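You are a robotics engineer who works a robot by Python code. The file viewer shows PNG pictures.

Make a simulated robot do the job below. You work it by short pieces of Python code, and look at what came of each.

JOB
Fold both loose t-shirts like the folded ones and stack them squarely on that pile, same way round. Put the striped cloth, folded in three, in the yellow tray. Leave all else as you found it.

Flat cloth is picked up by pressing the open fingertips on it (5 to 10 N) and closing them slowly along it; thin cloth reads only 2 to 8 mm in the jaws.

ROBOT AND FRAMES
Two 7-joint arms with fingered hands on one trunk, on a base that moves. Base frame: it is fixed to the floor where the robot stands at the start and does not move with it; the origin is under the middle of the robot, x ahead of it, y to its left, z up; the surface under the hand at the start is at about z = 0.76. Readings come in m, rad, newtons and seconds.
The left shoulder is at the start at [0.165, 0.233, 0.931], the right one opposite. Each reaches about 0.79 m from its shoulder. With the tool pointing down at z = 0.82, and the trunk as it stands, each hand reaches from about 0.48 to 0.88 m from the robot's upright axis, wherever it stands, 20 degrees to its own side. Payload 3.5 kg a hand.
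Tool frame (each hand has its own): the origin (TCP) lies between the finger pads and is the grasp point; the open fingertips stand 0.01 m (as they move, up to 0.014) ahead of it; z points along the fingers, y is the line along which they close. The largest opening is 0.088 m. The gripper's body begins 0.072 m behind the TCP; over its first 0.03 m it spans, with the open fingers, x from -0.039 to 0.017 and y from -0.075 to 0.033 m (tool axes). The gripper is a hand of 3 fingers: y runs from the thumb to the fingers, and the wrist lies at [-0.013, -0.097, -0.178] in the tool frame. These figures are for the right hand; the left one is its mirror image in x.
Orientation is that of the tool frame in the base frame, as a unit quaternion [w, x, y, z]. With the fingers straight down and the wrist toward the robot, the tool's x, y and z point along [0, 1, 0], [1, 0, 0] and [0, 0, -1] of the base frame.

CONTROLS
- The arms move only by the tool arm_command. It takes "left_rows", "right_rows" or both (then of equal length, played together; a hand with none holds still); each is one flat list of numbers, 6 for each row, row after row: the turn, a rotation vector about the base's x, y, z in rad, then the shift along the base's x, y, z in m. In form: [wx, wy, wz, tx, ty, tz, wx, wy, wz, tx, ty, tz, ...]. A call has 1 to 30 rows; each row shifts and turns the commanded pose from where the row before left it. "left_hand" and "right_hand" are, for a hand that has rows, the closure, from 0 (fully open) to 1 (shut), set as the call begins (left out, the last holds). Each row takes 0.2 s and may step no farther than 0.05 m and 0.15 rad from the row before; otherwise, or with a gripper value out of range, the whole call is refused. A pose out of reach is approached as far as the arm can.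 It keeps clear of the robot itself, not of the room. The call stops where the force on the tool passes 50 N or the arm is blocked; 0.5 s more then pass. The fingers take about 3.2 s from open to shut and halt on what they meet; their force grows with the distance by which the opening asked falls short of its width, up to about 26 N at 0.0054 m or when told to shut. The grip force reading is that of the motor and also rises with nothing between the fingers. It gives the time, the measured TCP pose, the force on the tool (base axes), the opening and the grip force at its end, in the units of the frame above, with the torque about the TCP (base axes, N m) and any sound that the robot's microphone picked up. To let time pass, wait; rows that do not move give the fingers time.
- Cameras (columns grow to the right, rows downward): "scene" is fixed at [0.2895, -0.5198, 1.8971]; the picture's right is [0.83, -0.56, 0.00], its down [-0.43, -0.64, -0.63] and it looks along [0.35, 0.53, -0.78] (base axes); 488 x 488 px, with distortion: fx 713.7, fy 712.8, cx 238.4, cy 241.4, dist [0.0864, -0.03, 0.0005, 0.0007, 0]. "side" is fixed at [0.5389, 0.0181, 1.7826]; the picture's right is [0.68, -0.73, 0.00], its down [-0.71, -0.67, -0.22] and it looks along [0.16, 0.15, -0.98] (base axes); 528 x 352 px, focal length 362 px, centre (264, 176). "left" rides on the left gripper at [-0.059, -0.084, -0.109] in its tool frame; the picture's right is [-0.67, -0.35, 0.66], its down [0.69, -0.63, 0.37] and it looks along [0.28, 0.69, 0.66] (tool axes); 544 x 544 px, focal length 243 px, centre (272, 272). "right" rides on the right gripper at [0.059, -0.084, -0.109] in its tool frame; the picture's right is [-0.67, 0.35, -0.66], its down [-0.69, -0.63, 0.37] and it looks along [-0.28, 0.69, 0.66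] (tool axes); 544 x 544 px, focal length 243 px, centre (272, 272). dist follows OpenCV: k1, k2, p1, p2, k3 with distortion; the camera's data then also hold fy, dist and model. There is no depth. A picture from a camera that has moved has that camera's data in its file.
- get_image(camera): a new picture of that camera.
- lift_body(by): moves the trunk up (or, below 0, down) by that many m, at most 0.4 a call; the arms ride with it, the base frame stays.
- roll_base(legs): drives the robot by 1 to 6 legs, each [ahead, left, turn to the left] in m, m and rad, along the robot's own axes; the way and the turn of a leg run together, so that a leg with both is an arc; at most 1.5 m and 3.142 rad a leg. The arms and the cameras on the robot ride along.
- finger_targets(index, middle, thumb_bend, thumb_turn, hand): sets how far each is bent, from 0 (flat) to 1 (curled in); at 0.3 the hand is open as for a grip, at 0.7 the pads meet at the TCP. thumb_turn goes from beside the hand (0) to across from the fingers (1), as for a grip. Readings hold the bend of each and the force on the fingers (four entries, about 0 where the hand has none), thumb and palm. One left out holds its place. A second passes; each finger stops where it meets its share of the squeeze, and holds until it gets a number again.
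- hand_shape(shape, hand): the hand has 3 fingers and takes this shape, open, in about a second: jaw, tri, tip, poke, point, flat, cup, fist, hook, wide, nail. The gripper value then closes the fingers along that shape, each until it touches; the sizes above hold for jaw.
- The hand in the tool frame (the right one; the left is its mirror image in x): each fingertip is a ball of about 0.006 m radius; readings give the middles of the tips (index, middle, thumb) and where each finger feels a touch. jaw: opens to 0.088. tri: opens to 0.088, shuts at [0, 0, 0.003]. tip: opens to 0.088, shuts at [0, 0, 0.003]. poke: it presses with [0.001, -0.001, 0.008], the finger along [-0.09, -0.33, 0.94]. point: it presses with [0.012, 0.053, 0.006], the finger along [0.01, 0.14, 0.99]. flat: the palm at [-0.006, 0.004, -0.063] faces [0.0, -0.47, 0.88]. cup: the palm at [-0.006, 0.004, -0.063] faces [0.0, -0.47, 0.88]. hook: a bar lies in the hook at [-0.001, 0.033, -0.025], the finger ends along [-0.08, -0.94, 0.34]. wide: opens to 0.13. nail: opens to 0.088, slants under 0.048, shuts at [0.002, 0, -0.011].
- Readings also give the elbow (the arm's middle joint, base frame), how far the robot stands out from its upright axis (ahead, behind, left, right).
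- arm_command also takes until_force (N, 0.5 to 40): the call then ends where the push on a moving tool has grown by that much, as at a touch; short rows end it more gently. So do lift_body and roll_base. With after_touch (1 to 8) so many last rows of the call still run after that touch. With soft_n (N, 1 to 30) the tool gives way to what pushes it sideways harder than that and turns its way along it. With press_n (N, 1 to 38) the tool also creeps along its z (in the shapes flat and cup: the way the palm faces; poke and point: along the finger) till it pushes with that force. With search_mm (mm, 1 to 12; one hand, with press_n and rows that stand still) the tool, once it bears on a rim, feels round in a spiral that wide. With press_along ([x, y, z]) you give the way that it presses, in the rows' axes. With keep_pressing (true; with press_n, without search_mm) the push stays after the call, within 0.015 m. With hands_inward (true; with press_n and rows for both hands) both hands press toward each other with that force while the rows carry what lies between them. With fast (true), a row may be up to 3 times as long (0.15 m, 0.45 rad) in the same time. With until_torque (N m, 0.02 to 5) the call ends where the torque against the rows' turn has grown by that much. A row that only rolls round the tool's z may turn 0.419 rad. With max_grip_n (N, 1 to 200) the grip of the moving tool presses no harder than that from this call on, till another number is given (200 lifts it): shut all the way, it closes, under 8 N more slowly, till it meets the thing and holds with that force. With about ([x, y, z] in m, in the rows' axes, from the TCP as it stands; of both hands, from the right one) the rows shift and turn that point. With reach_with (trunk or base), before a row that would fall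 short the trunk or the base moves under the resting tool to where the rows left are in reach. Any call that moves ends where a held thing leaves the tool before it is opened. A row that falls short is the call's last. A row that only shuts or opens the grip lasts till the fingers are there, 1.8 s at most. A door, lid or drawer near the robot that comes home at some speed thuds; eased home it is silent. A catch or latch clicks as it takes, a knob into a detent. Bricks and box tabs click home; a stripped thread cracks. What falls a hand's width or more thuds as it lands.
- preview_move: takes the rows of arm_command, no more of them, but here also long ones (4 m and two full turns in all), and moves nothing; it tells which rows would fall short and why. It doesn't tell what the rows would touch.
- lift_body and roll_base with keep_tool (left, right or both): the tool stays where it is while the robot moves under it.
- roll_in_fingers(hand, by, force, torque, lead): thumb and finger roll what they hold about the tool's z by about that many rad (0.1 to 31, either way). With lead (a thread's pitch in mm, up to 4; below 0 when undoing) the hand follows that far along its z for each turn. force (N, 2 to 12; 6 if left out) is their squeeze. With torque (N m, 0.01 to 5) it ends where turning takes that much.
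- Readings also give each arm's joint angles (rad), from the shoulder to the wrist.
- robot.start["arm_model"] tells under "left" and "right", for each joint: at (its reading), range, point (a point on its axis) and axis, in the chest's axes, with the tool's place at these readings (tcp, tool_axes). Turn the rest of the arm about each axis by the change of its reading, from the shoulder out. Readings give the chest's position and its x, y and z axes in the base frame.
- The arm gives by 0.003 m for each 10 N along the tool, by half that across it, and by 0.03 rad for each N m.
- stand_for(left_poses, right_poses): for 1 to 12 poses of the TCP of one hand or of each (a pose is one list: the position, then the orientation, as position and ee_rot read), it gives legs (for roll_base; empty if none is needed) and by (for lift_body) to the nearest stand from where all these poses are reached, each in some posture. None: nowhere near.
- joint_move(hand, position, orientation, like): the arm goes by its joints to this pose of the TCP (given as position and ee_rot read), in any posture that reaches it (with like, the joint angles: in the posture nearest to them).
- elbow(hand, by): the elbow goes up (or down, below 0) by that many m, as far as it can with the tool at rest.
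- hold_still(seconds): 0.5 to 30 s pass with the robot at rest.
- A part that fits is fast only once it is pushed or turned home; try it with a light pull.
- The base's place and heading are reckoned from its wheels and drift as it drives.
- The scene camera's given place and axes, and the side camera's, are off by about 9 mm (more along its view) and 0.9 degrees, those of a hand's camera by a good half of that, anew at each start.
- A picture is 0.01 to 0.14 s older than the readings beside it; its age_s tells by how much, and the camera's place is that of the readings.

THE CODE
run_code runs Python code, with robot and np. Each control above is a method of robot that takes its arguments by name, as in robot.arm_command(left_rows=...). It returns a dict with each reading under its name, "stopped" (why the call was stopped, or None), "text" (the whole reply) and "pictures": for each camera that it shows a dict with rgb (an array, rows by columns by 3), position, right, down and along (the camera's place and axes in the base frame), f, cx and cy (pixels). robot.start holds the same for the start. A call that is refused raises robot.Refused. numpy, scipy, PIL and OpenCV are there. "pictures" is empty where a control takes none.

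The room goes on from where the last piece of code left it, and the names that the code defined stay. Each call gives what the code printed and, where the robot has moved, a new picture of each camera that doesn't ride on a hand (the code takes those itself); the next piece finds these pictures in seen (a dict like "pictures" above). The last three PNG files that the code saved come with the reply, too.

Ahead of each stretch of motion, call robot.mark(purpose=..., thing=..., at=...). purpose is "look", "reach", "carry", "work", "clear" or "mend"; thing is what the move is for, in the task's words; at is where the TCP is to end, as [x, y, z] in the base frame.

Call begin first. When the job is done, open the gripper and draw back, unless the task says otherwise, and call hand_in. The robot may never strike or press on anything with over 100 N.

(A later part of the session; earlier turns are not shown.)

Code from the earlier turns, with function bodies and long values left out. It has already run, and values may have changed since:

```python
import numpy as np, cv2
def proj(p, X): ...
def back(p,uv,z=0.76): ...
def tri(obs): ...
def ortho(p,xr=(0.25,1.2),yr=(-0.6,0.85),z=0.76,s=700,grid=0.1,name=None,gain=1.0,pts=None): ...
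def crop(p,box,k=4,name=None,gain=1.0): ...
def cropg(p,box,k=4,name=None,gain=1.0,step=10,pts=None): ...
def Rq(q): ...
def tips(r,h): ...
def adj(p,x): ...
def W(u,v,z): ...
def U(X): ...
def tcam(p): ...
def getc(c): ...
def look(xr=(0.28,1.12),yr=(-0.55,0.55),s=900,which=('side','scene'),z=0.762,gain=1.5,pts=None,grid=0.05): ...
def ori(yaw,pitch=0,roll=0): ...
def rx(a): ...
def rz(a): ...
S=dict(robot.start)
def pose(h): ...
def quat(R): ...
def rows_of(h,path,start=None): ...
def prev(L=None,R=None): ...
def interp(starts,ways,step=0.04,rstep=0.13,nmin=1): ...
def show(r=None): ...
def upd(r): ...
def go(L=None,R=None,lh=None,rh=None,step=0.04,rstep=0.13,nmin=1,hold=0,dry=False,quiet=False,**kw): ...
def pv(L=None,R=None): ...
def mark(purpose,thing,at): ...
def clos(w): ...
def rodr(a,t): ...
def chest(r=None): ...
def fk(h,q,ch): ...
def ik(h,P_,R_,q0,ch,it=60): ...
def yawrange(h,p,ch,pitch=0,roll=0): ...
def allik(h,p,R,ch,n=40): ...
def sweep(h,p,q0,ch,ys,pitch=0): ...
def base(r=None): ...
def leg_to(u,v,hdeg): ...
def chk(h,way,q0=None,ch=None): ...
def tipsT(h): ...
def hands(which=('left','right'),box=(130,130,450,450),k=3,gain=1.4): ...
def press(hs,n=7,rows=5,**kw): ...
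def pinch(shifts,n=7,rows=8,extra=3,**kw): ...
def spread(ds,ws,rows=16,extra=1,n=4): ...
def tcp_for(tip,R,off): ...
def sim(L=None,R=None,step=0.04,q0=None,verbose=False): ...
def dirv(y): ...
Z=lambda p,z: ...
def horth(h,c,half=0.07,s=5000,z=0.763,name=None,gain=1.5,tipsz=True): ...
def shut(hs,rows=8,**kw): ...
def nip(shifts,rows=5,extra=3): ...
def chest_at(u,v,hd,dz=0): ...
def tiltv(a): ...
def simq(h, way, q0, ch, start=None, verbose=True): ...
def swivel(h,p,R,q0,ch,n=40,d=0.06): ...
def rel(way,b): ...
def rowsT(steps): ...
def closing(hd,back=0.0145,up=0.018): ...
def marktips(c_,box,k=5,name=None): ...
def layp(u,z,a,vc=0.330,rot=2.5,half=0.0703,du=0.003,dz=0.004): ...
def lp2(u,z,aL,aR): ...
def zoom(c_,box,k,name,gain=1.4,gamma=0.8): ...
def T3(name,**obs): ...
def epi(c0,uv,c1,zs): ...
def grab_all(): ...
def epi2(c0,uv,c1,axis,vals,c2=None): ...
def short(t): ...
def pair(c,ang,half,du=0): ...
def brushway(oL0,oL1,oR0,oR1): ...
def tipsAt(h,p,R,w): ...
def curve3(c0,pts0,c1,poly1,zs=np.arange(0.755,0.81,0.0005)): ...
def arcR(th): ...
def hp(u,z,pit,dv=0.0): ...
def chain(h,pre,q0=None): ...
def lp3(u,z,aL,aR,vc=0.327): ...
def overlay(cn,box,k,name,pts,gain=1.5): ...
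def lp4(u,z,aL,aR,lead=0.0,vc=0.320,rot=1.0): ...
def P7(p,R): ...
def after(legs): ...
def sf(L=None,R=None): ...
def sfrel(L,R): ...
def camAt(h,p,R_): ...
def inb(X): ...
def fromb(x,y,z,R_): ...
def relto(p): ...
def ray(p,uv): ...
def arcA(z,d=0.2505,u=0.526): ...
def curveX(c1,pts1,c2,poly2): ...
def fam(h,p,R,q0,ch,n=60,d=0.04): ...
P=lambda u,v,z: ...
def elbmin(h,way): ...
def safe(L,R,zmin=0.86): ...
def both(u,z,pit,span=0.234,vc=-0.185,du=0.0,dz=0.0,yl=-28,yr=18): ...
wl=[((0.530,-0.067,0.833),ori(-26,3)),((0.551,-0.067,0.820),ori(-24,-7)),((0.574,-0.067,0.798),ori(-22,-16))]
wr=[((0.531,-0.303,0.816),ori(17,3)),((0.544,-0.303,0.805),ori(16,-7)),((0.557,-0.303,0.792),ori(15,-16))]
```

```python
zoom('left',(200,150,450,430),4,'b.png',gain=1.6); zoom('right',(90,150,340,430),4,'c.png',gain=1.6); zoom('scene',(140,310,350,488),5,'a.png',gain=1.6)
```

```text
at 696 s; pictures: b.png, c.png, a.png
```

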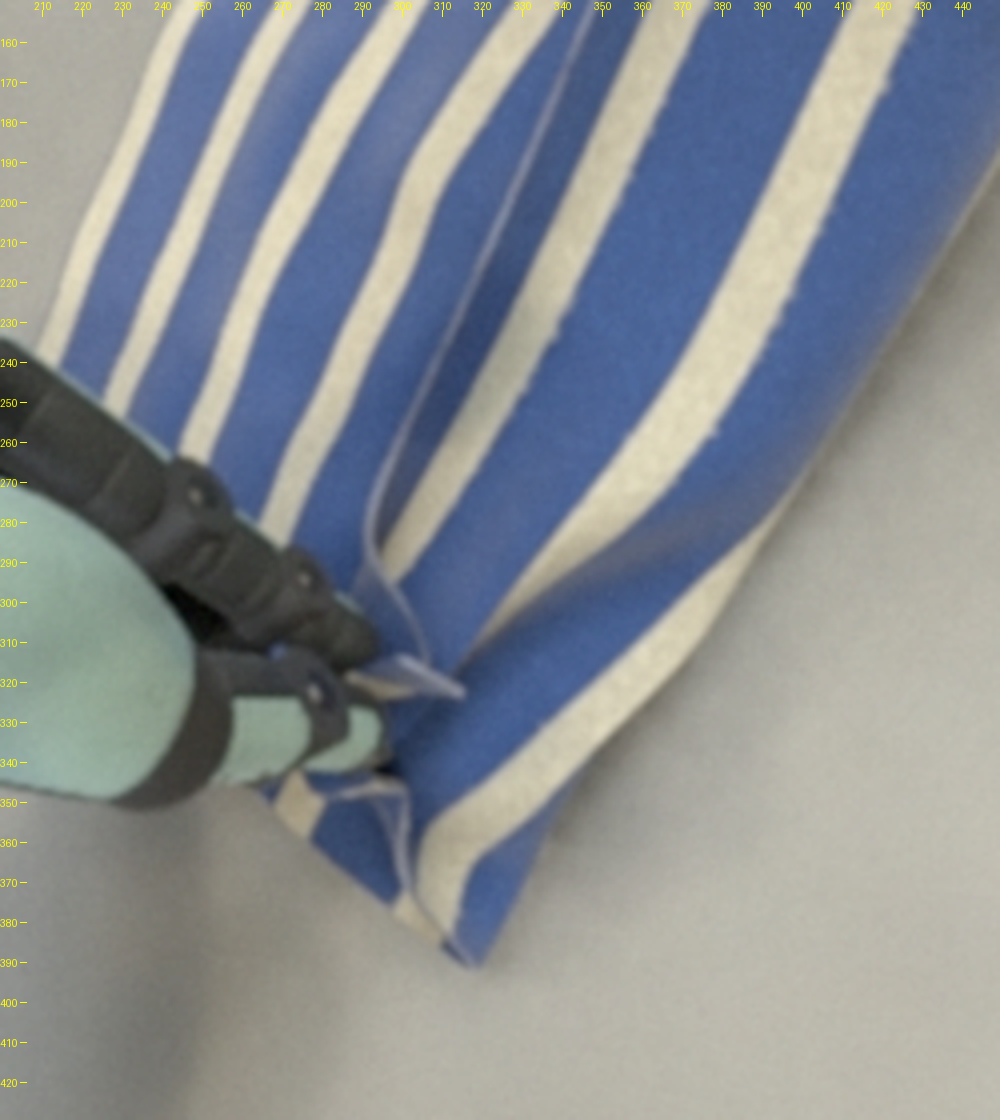

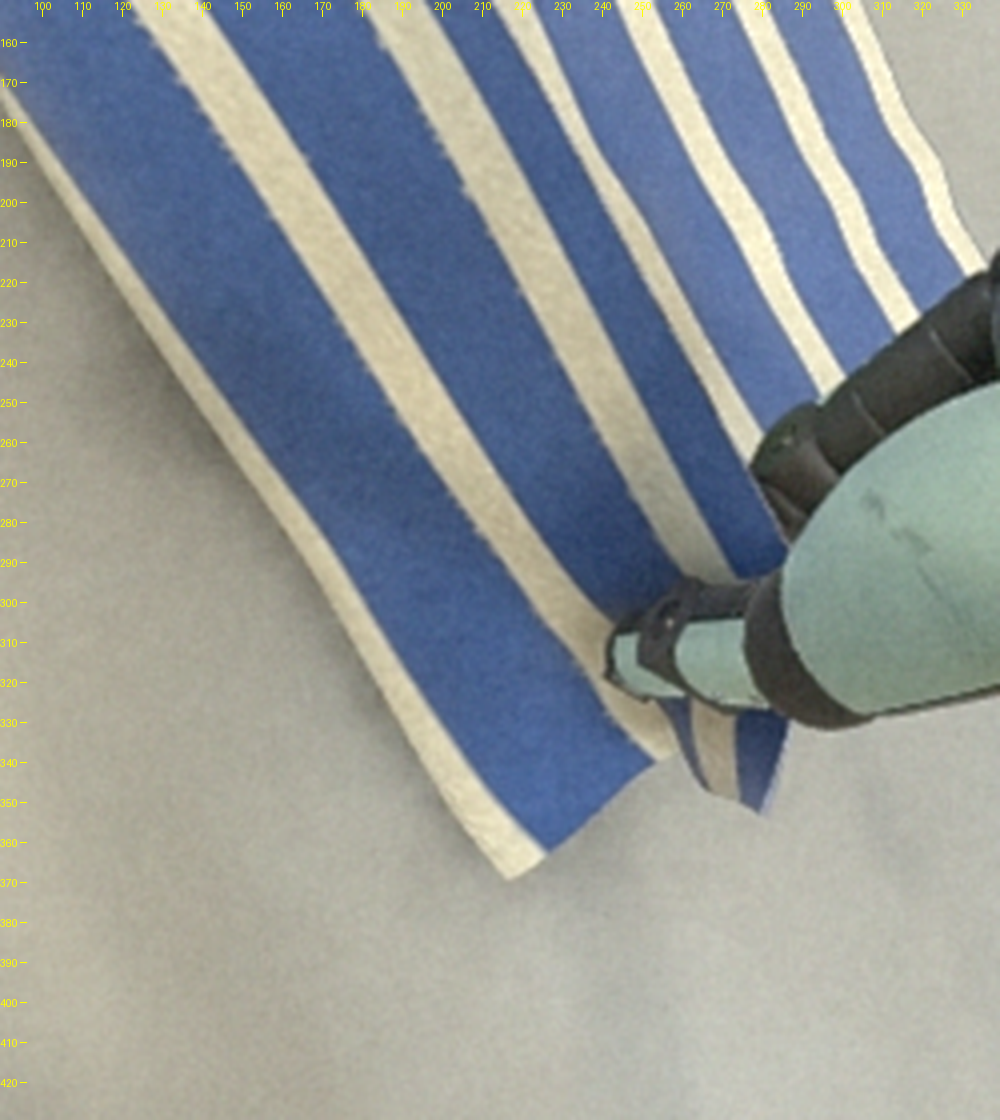

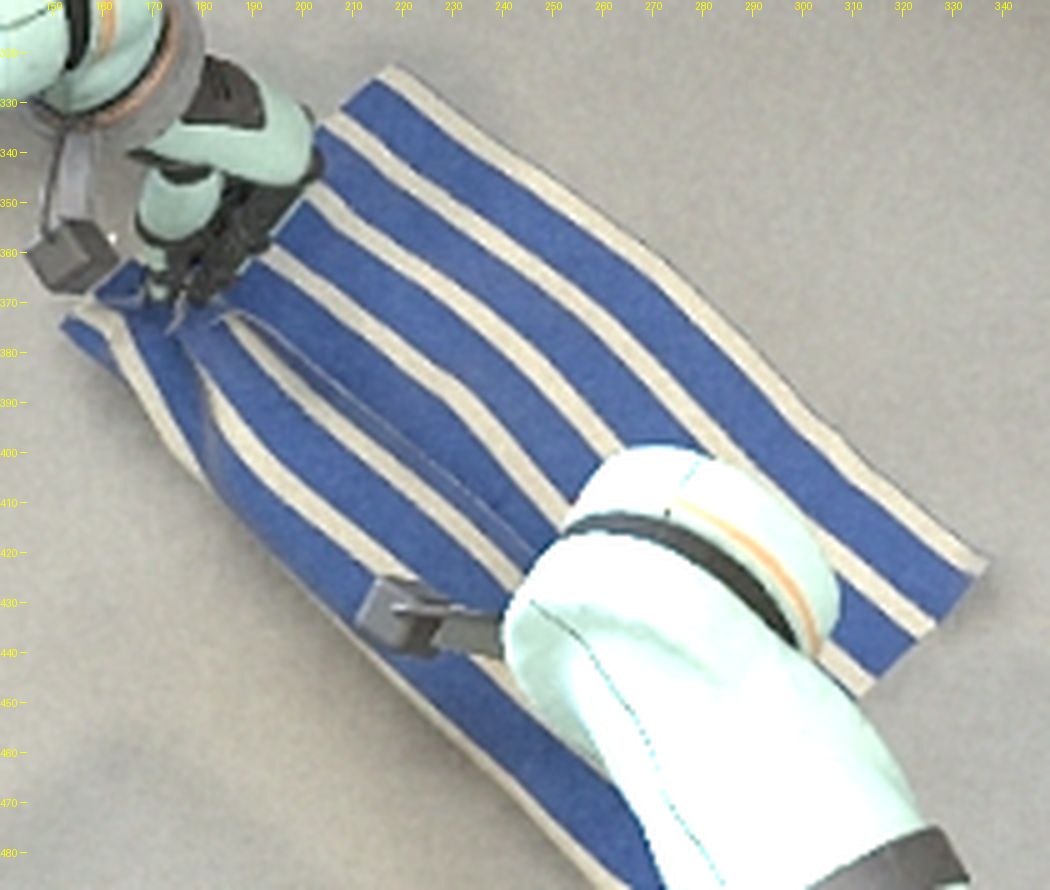

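```python
wl=[((0.587,-0.0675,0.787),ori(-21,-20)),((0.593,-0.0675,0.779),ori(-20,-22))]
wr=[((0.565,-0.303,0.785),ori(14,-20)),((0.569,-0.303,0.779),ori(14,-22))]
if safe(wl,wr,0.90):
    mark('work','striped cloth',wr[-1][0])
    go(L=wl,R=wr,step=0.007,rstep=0.05)
    mark('clear','striped cloth',(0.603,-0.02,0.785))
    Rl=wl[-1][1]
    go(L=[((0.596,-0.062,0.779),Rl)],lh=clos(0.012),nmin=3,quiet=True)
    go(L=[((0.601,-0.040,0.779),Rl),((0.603,-0.012,0.781),Rl)],step=0.008)
    grab_all(); look((0.47,0.75),(-0.38,0.02),s=2500,which=('side',)); zoom('left',(200,150,450,430),4,'b.png',gain=1.6); zoom('scene',(140,310,350,488),5,'a.png',gain=1.6)
```

```text
left elbow min 0.952; right elbow min 0.941; OK
t=697.5 stopped=None
 left: p=[ 0.5937 -0.0676  0.7788] F=[ 1.2 -1.6  1.7] w=0.0000 g=26.0 ff=[0.1, 0.0, 0.0, 0.1, 0.0, 0.1] elb=[0.404 0.186 0.955] q=[ 1.86  1.01 -1.16  1.64  2.   -1.76  1.25]
 right: p=[ 0.5692 -0.303   0.7792] F=[-1.1  2.1  1. ] w=0.0000 g=14.3 ff=[0.1, 0.1, 0.0, 0.0, 0.1, 0.0] elb=[ 0.403 -0.569  0.945] q=[ 1.82  1.   -1.09  1.74  2.   -1.87  1.5 ] ["left joints allow a turn about the tool's z of: [1.396, -1.745]", "right joints allow a turn about the tool's z of: [1.571, -1.571]", 'stops so far: 2']
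t=700.1 stopped=None
 left: p=[ 0.6031 -0.012   0.7816] F=[ 0.8 -0.9  0.9] w=0.0141 g=0.1 ff=[0.0, 0.0, 0.0, 0.1, 0.1, 0.0] elb=[0.385 0.218 0.955] q=[ 1.81  1.13 -1.11  1.63  2.02 -1.75  1.11]
 right: p=[ 0.5691 -0.3031  0.7795] F=[-1.4  0.2  1. ] w=0.0000 g=13.8 ff=[0.1, 0.1, 0.0, 0.1, 0.1, 0.0] elb=[ 0.403 -0.569  0.945] q=[ 1.82  1.   -1.09  1.75  2.   -1.87  1.49] ["left joints allow a turn about the tool's z of: [1.396, -1.745]", 'stops so far: 2']
at 700 s; pictures: scene, side, o_side.png, b.png, a.png
```

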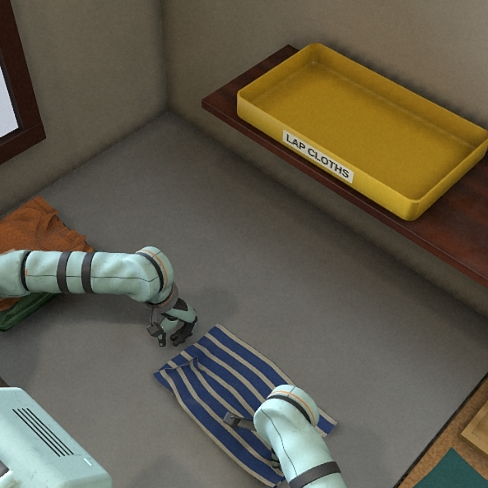

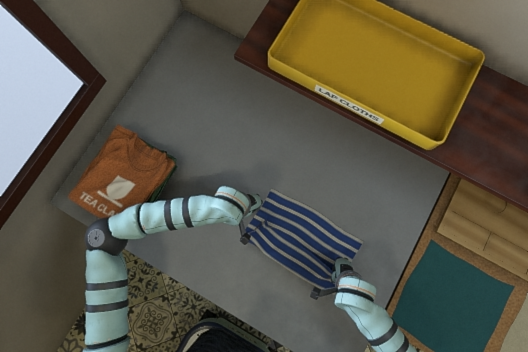

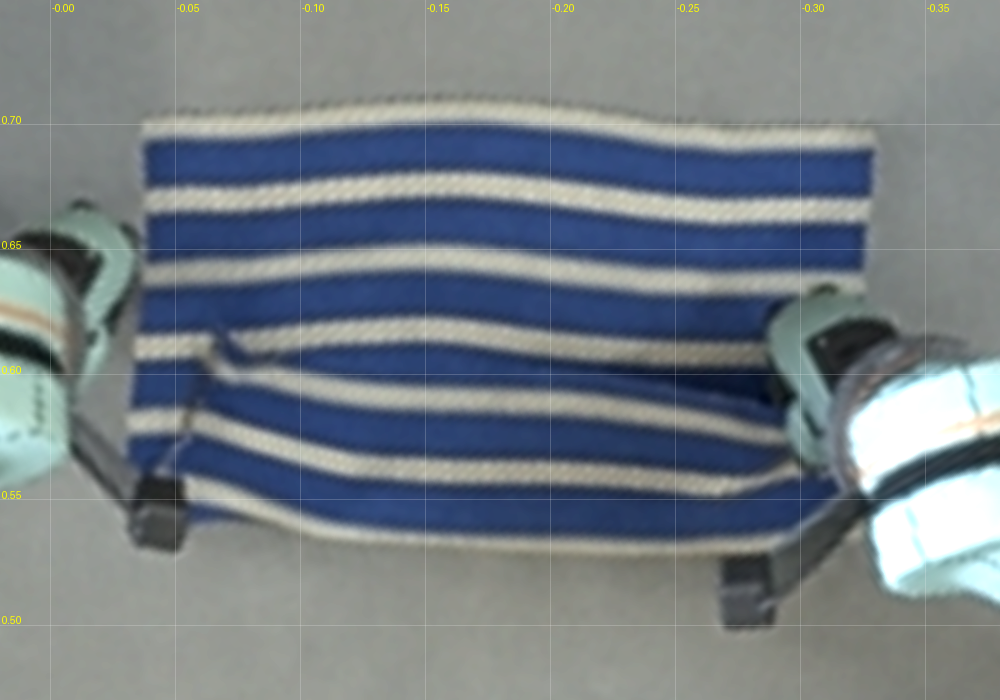

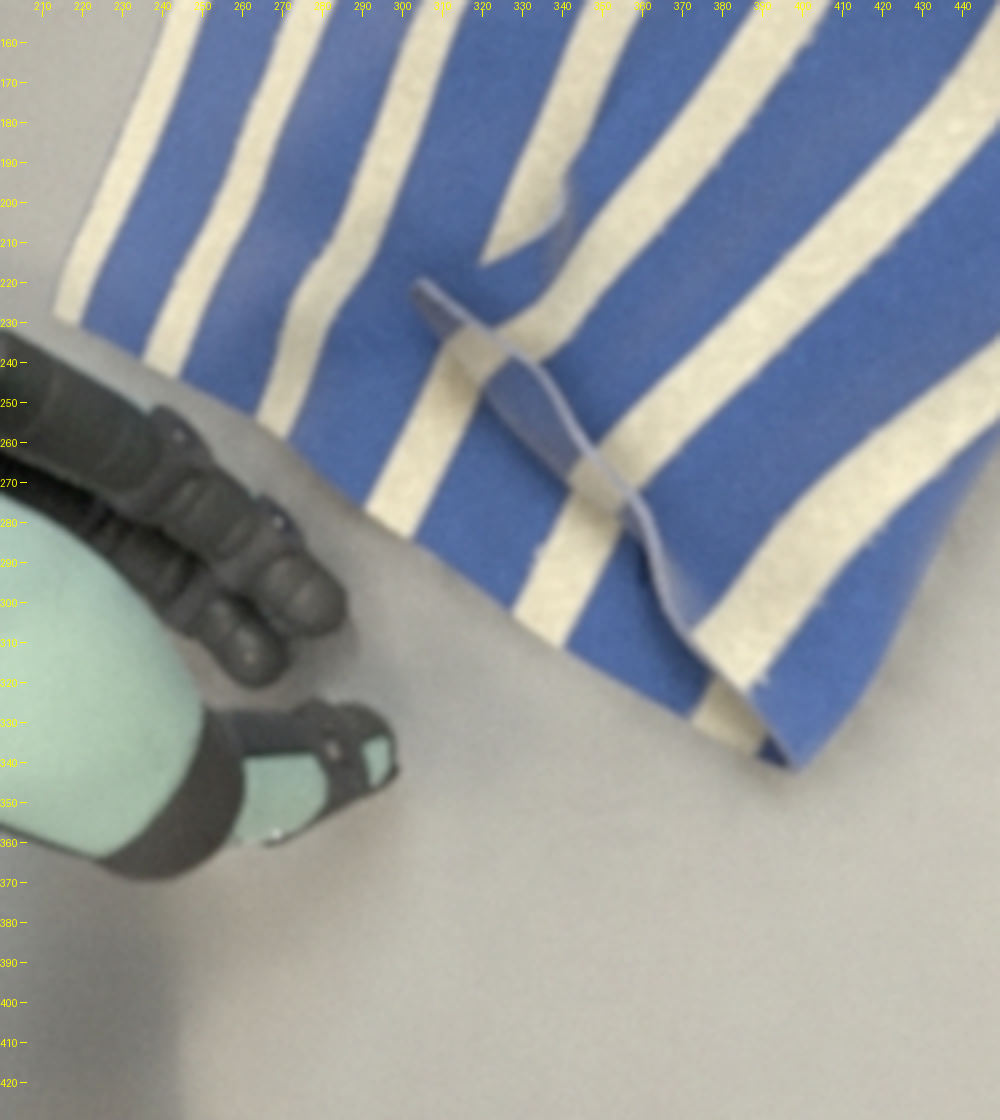

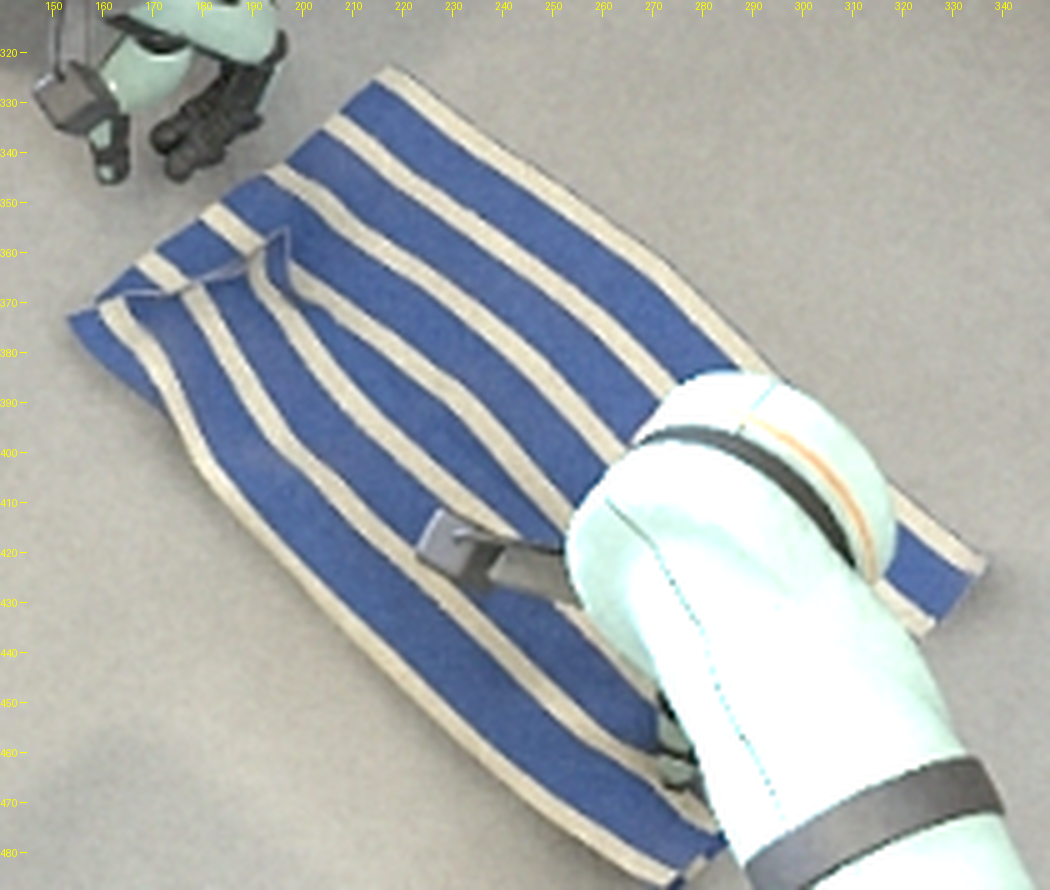

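```python
T3('Atip',left=(305,221),scene=(196.5,355.5))
Rb=ori(-15,-6)
wl=[((0.601,-0.03,0.806),ori(-18,-15)),((0.598,-0.075,0.810),ori(-16,-9)),((0.596,-0.100,0.795),Rb),((0.596,-0.100,0.779),Rb),((0.598,-0.07,0.7755),Rb),((0.600,-0.035,0.7745),Rb),((0.602,-0.015,0.780),Rb)]
if safe(wl,None,0.92):
    mark('work','striped cloth',wl[-1][0])
    go(L=wl[:4],step=0.02,quiet=True); go(L=wl[4:],step=0.01)
    grab_all(); look((0.47,0.75),(-0.38,0.02),s=2500,which=('side',)); zoom('left',(200,150,450,430),4,'b.png',gain=1.6); zoom('scene',(140,310,350,488),5,'a.png',gain=1.6)
```

```text
Atip [ 0.615  -0.07    0.7835] [0.0003 0.0003]
left elbow min 0.940; OK
t=704.7 stopped=None
 left: p=[ 0.6021 -0.0145  0.7804] F=[ 0.4  0.4 -0.8] w=0.0101 g=0.0 ff=[0.0, 0.1, 0.1, 0.0, 0.0, 0.1] elb=[0.358 0.252 0.948] q=[ 1.7   1.25 -1.06  1.9   1.68 -1.5   1.27]
 right: p=[ 0.5691 -0.3031  0.7795] F=[-0.7  0.1  0.7] w=0.0000 g=13.9 ff=[0.0, 0.0, 0.1, 0.0, 0.1, 0.0] elb=[ 0.403 -0.569  0.945] q=[ 1.82  1.   -1.09  1.74  2.   -1.87  1.49] ["left joints allow a turn about the tool's z of: [1.745, -1.92]", 'stops so far: 2']
at 705 s; pictures: scene, side, o_side.png, b.png, a.png
```

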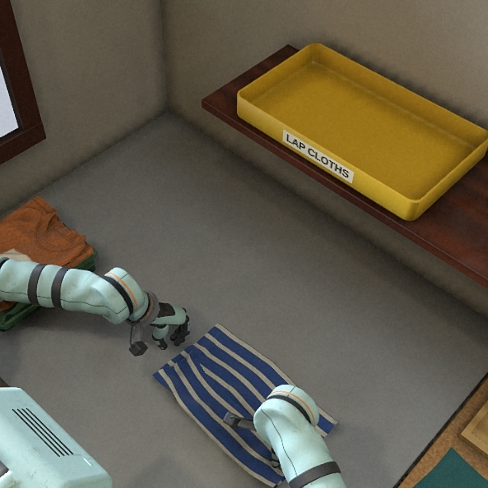

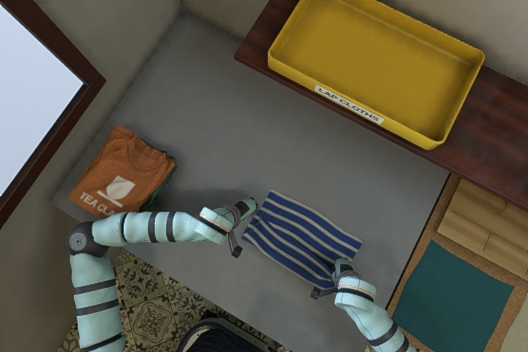

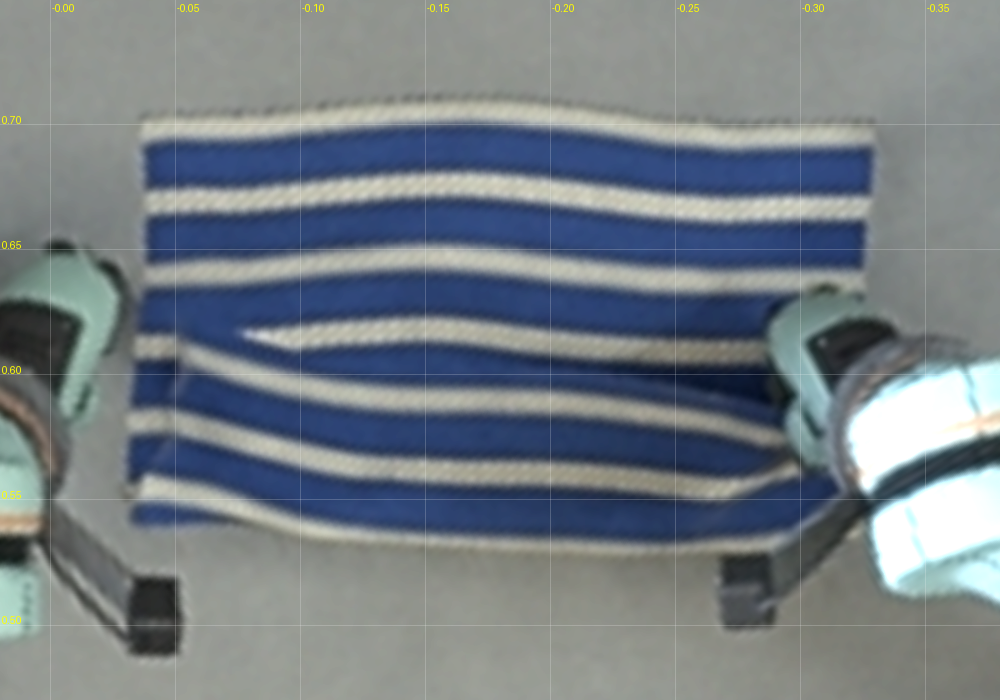

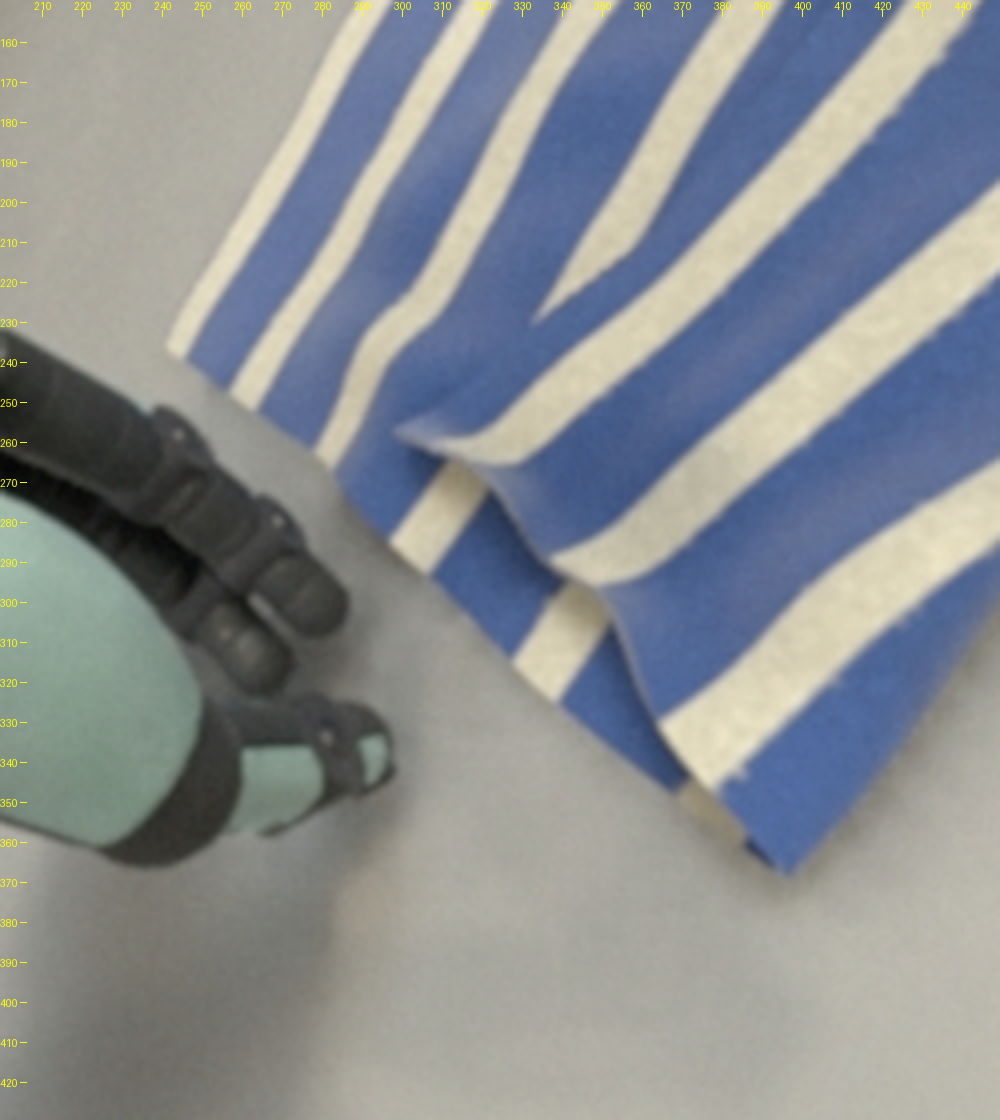

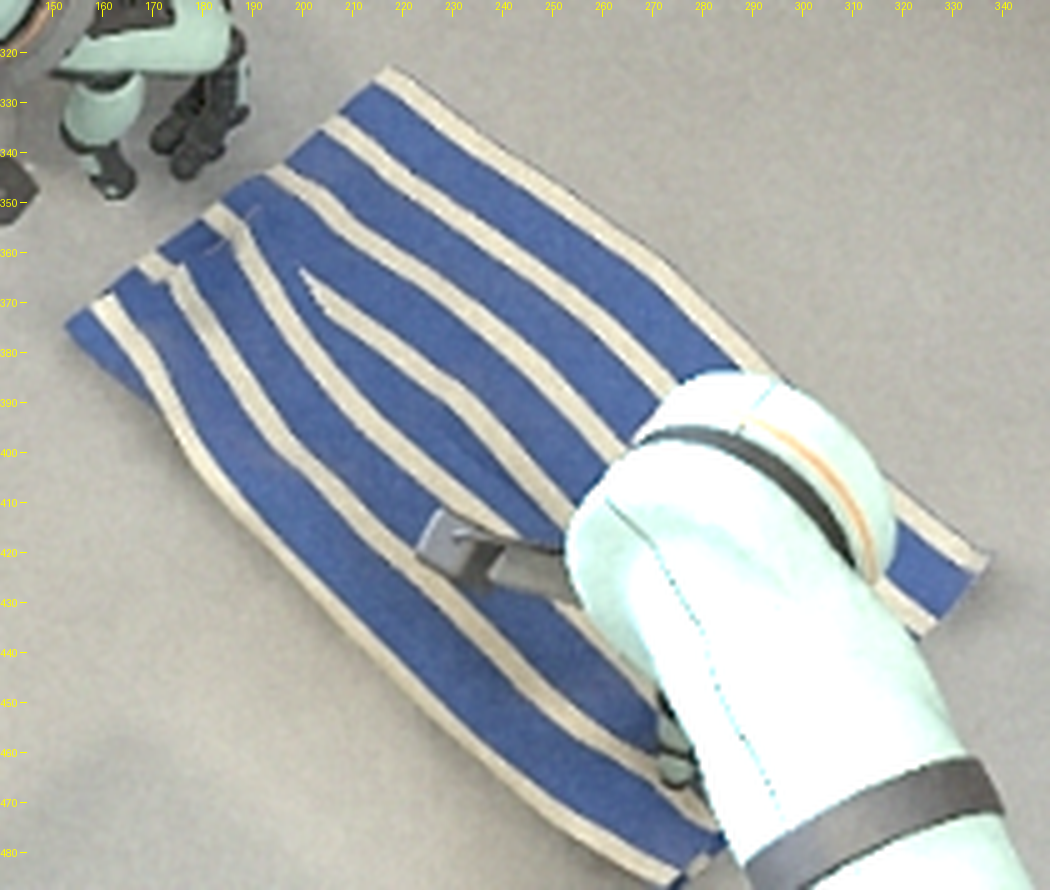

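```python
mark('clear','striped cloth',(0.64,-0.31,0.78))
go(R=[((0.582,-0.304,0.780),ori(14,-8))],rh=clos(0.028),nmin=5,quiet=True)
go(R=[((0.61,-0.307,0.778),ori(14,-3)),((0.642,-0.311,0.7775),ori(14,0))],step=0.008,quiet=True)
RLp=ori(-14,-1); RRp=ori(14,-1)
wl=[((0.64,-0.03,0.80),ori(-14,-3)),((0.684,-0.053,0.797),RLp)]; wr=[((0.66,-0.312,0.795),RRp),((0.679,-0.311,0.797),RRp)]
if safe(wl,wr,0.89):
    mark('reach','striped cloth',(0.679,-0.311,0.771))
    go(L=wl,R=wr,lh=clos(0.045),rh=clos(0.045),step=0.02,nmin=7)
grab_all(); look((0.47,0.75),(-0.38,0.02),s=2500,which=('scene',)); horth('left',(0.665,-0.06),half=0.07,s=6000,name='b.png'); horth('right',(0.665,-0.30),half=0.07,s=6000,name='c.png')
```

```text
left elbow min 0.936; right elbow min 0.911; OK
t=711.5 stopped=None
 left: p=[ 0.6836 -0.053   0.7962] F=[ 0.  -0.3  0.8] w=0.0436 g=0.2 ff=[0.0, 0.1, 0.1, 0.1, 0.0, 0.0] elb=[0.401 0.193 0.939] q=[ 1.78  1.02 -1.05  1.56  1.58 -1.48  1.16]
 right: p=[ 0.6786 -0.3109  0.7965] F=[-0.8 -0.2  0.1] w=0.0433 g=0.0 ff=[0.0, 0.0, 0.1, 0.0, 0.0, 0.0] elb=[ 0.406 -0.563  0.921] q=[ 1.73  0.95 -0.96  1.57  1.54 -1.57  1.21] ["left joints allow a turn about the tool's z of: [1.571, -1.92]", "right joints allow a turn about the tool's z of: [1.92, -1.571]", 'stops so far: 2']
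at 712 s; pictures: scene, side, o_scene.png, b.png, c.png
```

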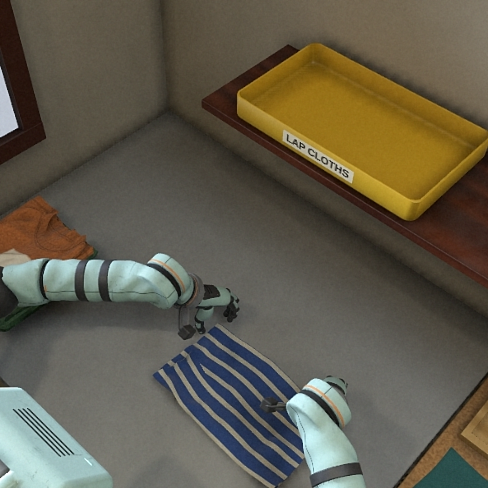

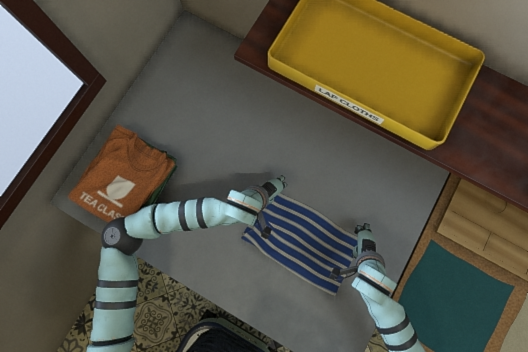

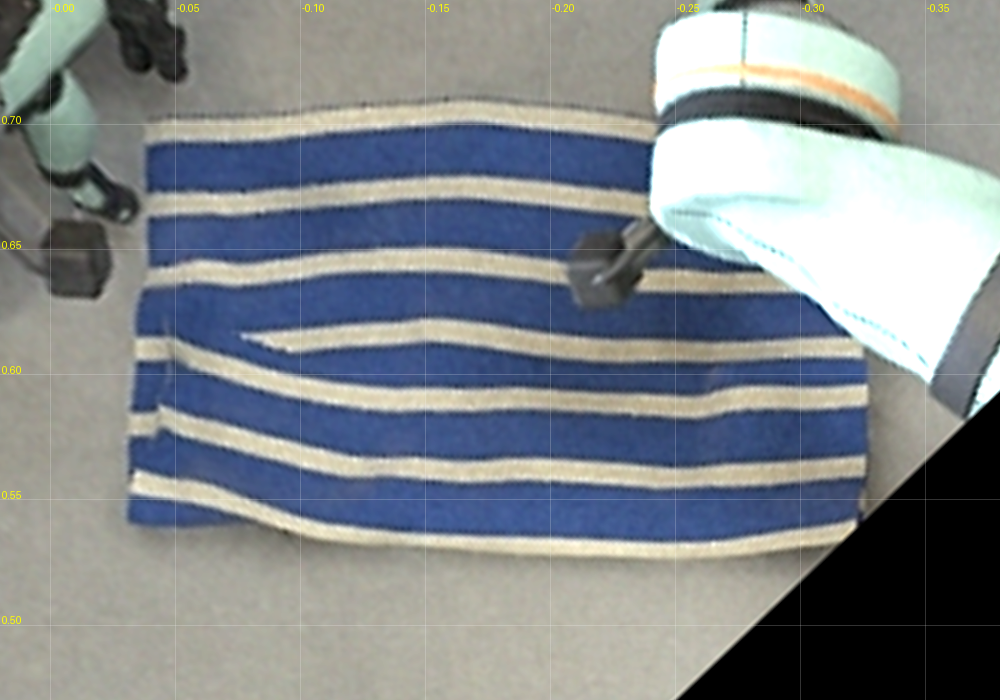

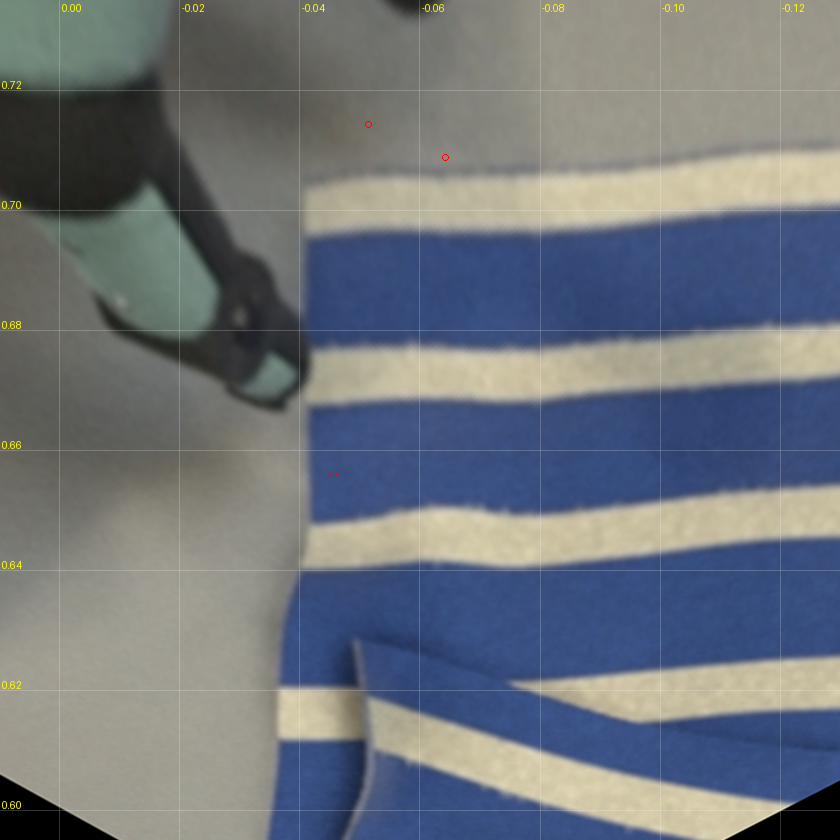

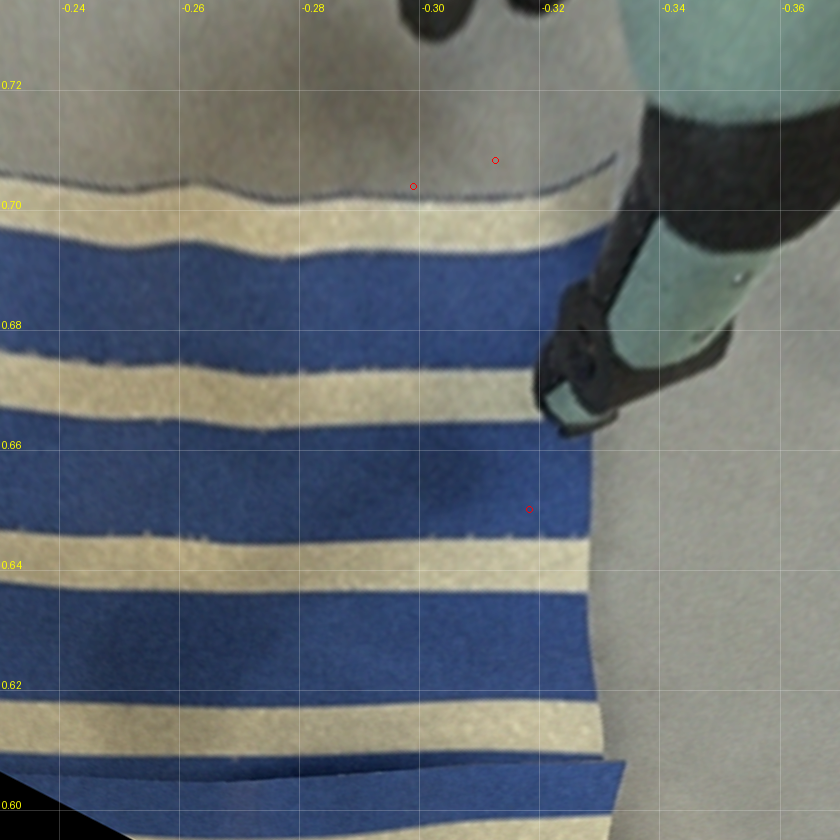

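```python
RLp=ori(-9,-1); RRp=ori(9,-1)
pL=np.array([0.6855,-0.062,0.771]); pR=np.array([0.6815,-0.3065,0.771])
mark('reach','striped cloth',tuple(pR))
upd(robot.elbow(hand='left',by=0.035))
if safe([(pL,RLp)],[(pR,RRp)],0.89):
    go(L=[(Z(pL,0.777),RLp)],R=[(Z(pR,0.777),RRp)],step=0.012,quiet=True)
    go(L=[(pL,RLp)],R=[(pR,RRp)],press_n=7,press_along=[0,0,-1],hold=3,step=0.005)
    grab_all(); horth('left',(0.675,-0.06),half=0.05,s=7000,name='b.png'); horth('right',(0.675,-0.305),half=0.05,s=7000,name='c.png')
    print(np.round(tipsT('left'),4),np.round(tipsT('right'),4),S['left_touch'],S['right_touch'])
```

```text
left elbow min 0.966; right elbow min 0.906; OK
t=714.6 stopped=None
 left: p=[ 0.6846 -0.0626  0.7702] F=[0.8 1.2 7. ] w=0.0442 g=0.2 ff=[2.0, 2.8, 0.1, 0.0, 0.1, 0.0] elb=[0.405 0.184 0.968] q=[ 1.94  1.02 -1.37  1.57  1.53 -1.3   1.32]
 right: p=[ 0.6812 -0.3065  0.7703] F=[-0.6 -0.6  8.6] w=0.0440 g=0.0 ff=[2.5, 3.8, 0.1, 0.0, 0.0, 0.0] elb=[ 0.409 -0.555  0.908] q=[ 1.71  0.91 -0.99  1.56  1.46 -1.57  1.33] ["left joints allow a turn about the tool's z of: [1.571, -1.745]", "right joints allow a turn about the tool's z of: [1.745, -1.745]", 'stops so far: 2']
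[[ 0.7107 -0.0715  0.7663]
 [ 0.715  -0.0583  0.7671]
 [ 0.6563 -0.0578  0.7672]] [[ 0.7075 -0.2969  0.7675]
 [ 0.7106 -0.311   0.767 ]
 [ 0.6521 -0.3111  0.7677]] [[-0.0084, 0.0305, 0.0104], [0.0067, 0.0283, 0.01], None] [[0.0082, 0.0301, 0.0099], [-0.0079, 0.027, 0.0103], None]
at 715 s; pictures: scene, side, b.png, c.png
```

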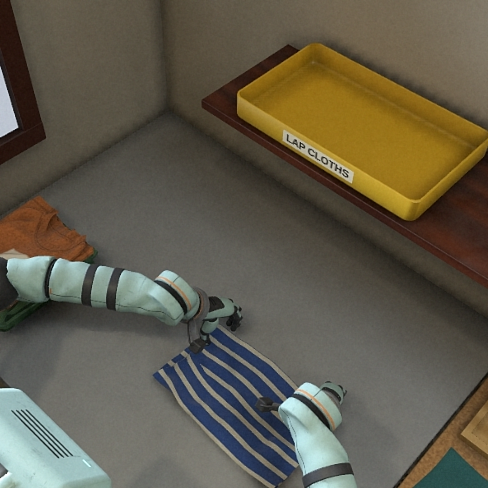

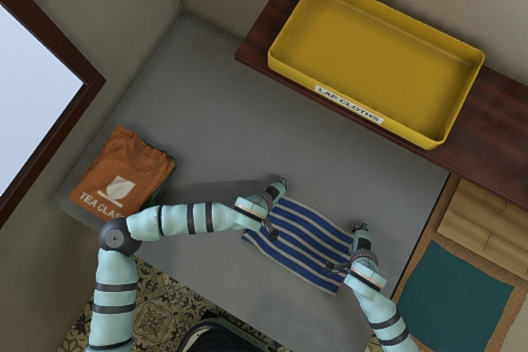

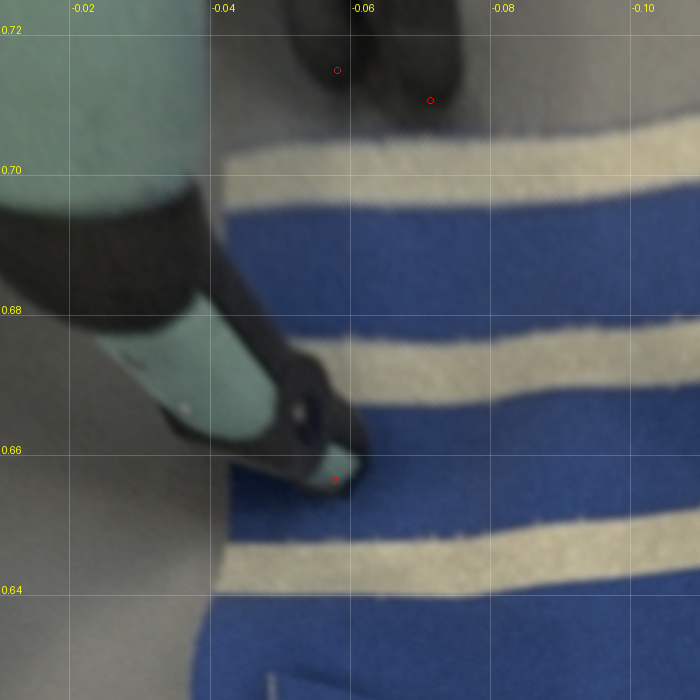

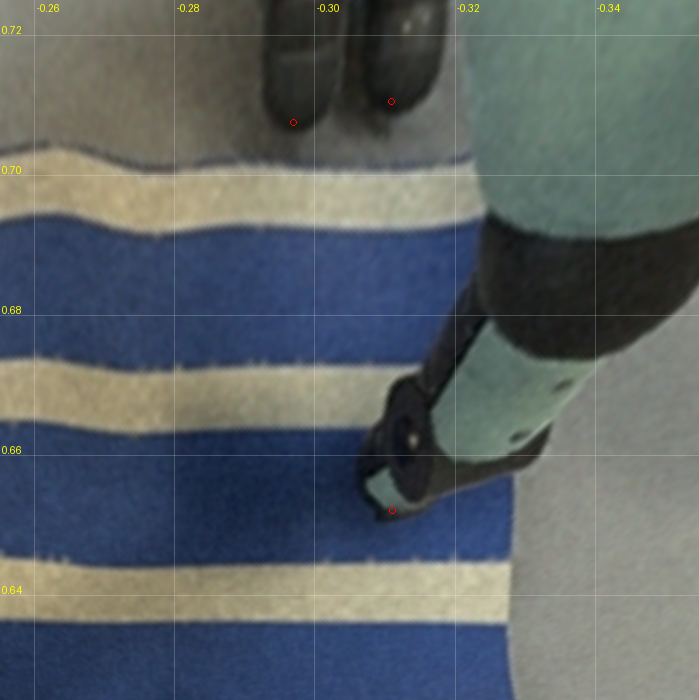

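```python
pinch({'left':-0.017*dirv(-9),'right':-0.017*dirv(9)},n=7,rows=9,max_grip_n=14)
print(S['left_fingertips'],S['right_fingertips'])
grab_all(); zoom('left',(200,220,400,420),4,'b.png',gain=1.6); zoom('right',(144,220,344,420),4,'c.png',gain=1.6); zoom('scene',(140,290,370,488),4,'a.png',gain=1.6)
```

```text
t=717.5 stopped=None
 left: p=[ 0.6676 -0.0602  0.7712] F=[ 1.1 -2.4  5.5] w=0.0000 g=14.2 ff=[0.0, 0.2, 0.1, 0.1, 0.1, 0.0] elb=[0.399 0.195 0.971] q=[ 1.94  1.07 -1.37  1.66  1.53 -1.32  1.38]
 right: p=[ 0.6648 -0.3083  0.7713] F=[-0.4  1.5  6.7] w=0.0000 g=13.6 ff=[0.0, 0.7, 0.0, 0.0, 0.0, 0.0] elb=[ 0.404 -0.566  0.91 ] q=[ 1.7   0.95 -0.99  1.64  1.47 -1.59  1.39] ["left joints allow a turn about the tool's z of: [1.92, -1.745]", "right joints allow a turn about the tool's z of: [1.745, -1.92]", 'stops so far: 2']
[[-0.0052, 0.0037, 0.0038], [0.011, 0.0019, 0.0037], [0.0002, -0.0082, 0.004]] [[0.0078, 0.0029, 0.0034], [-0.0111, 0.0024, 0.0038], [0.0008, -0.0074, 0.0029]]
at 718 s; pictures: scene, side, b.png, c.png, a.png
```

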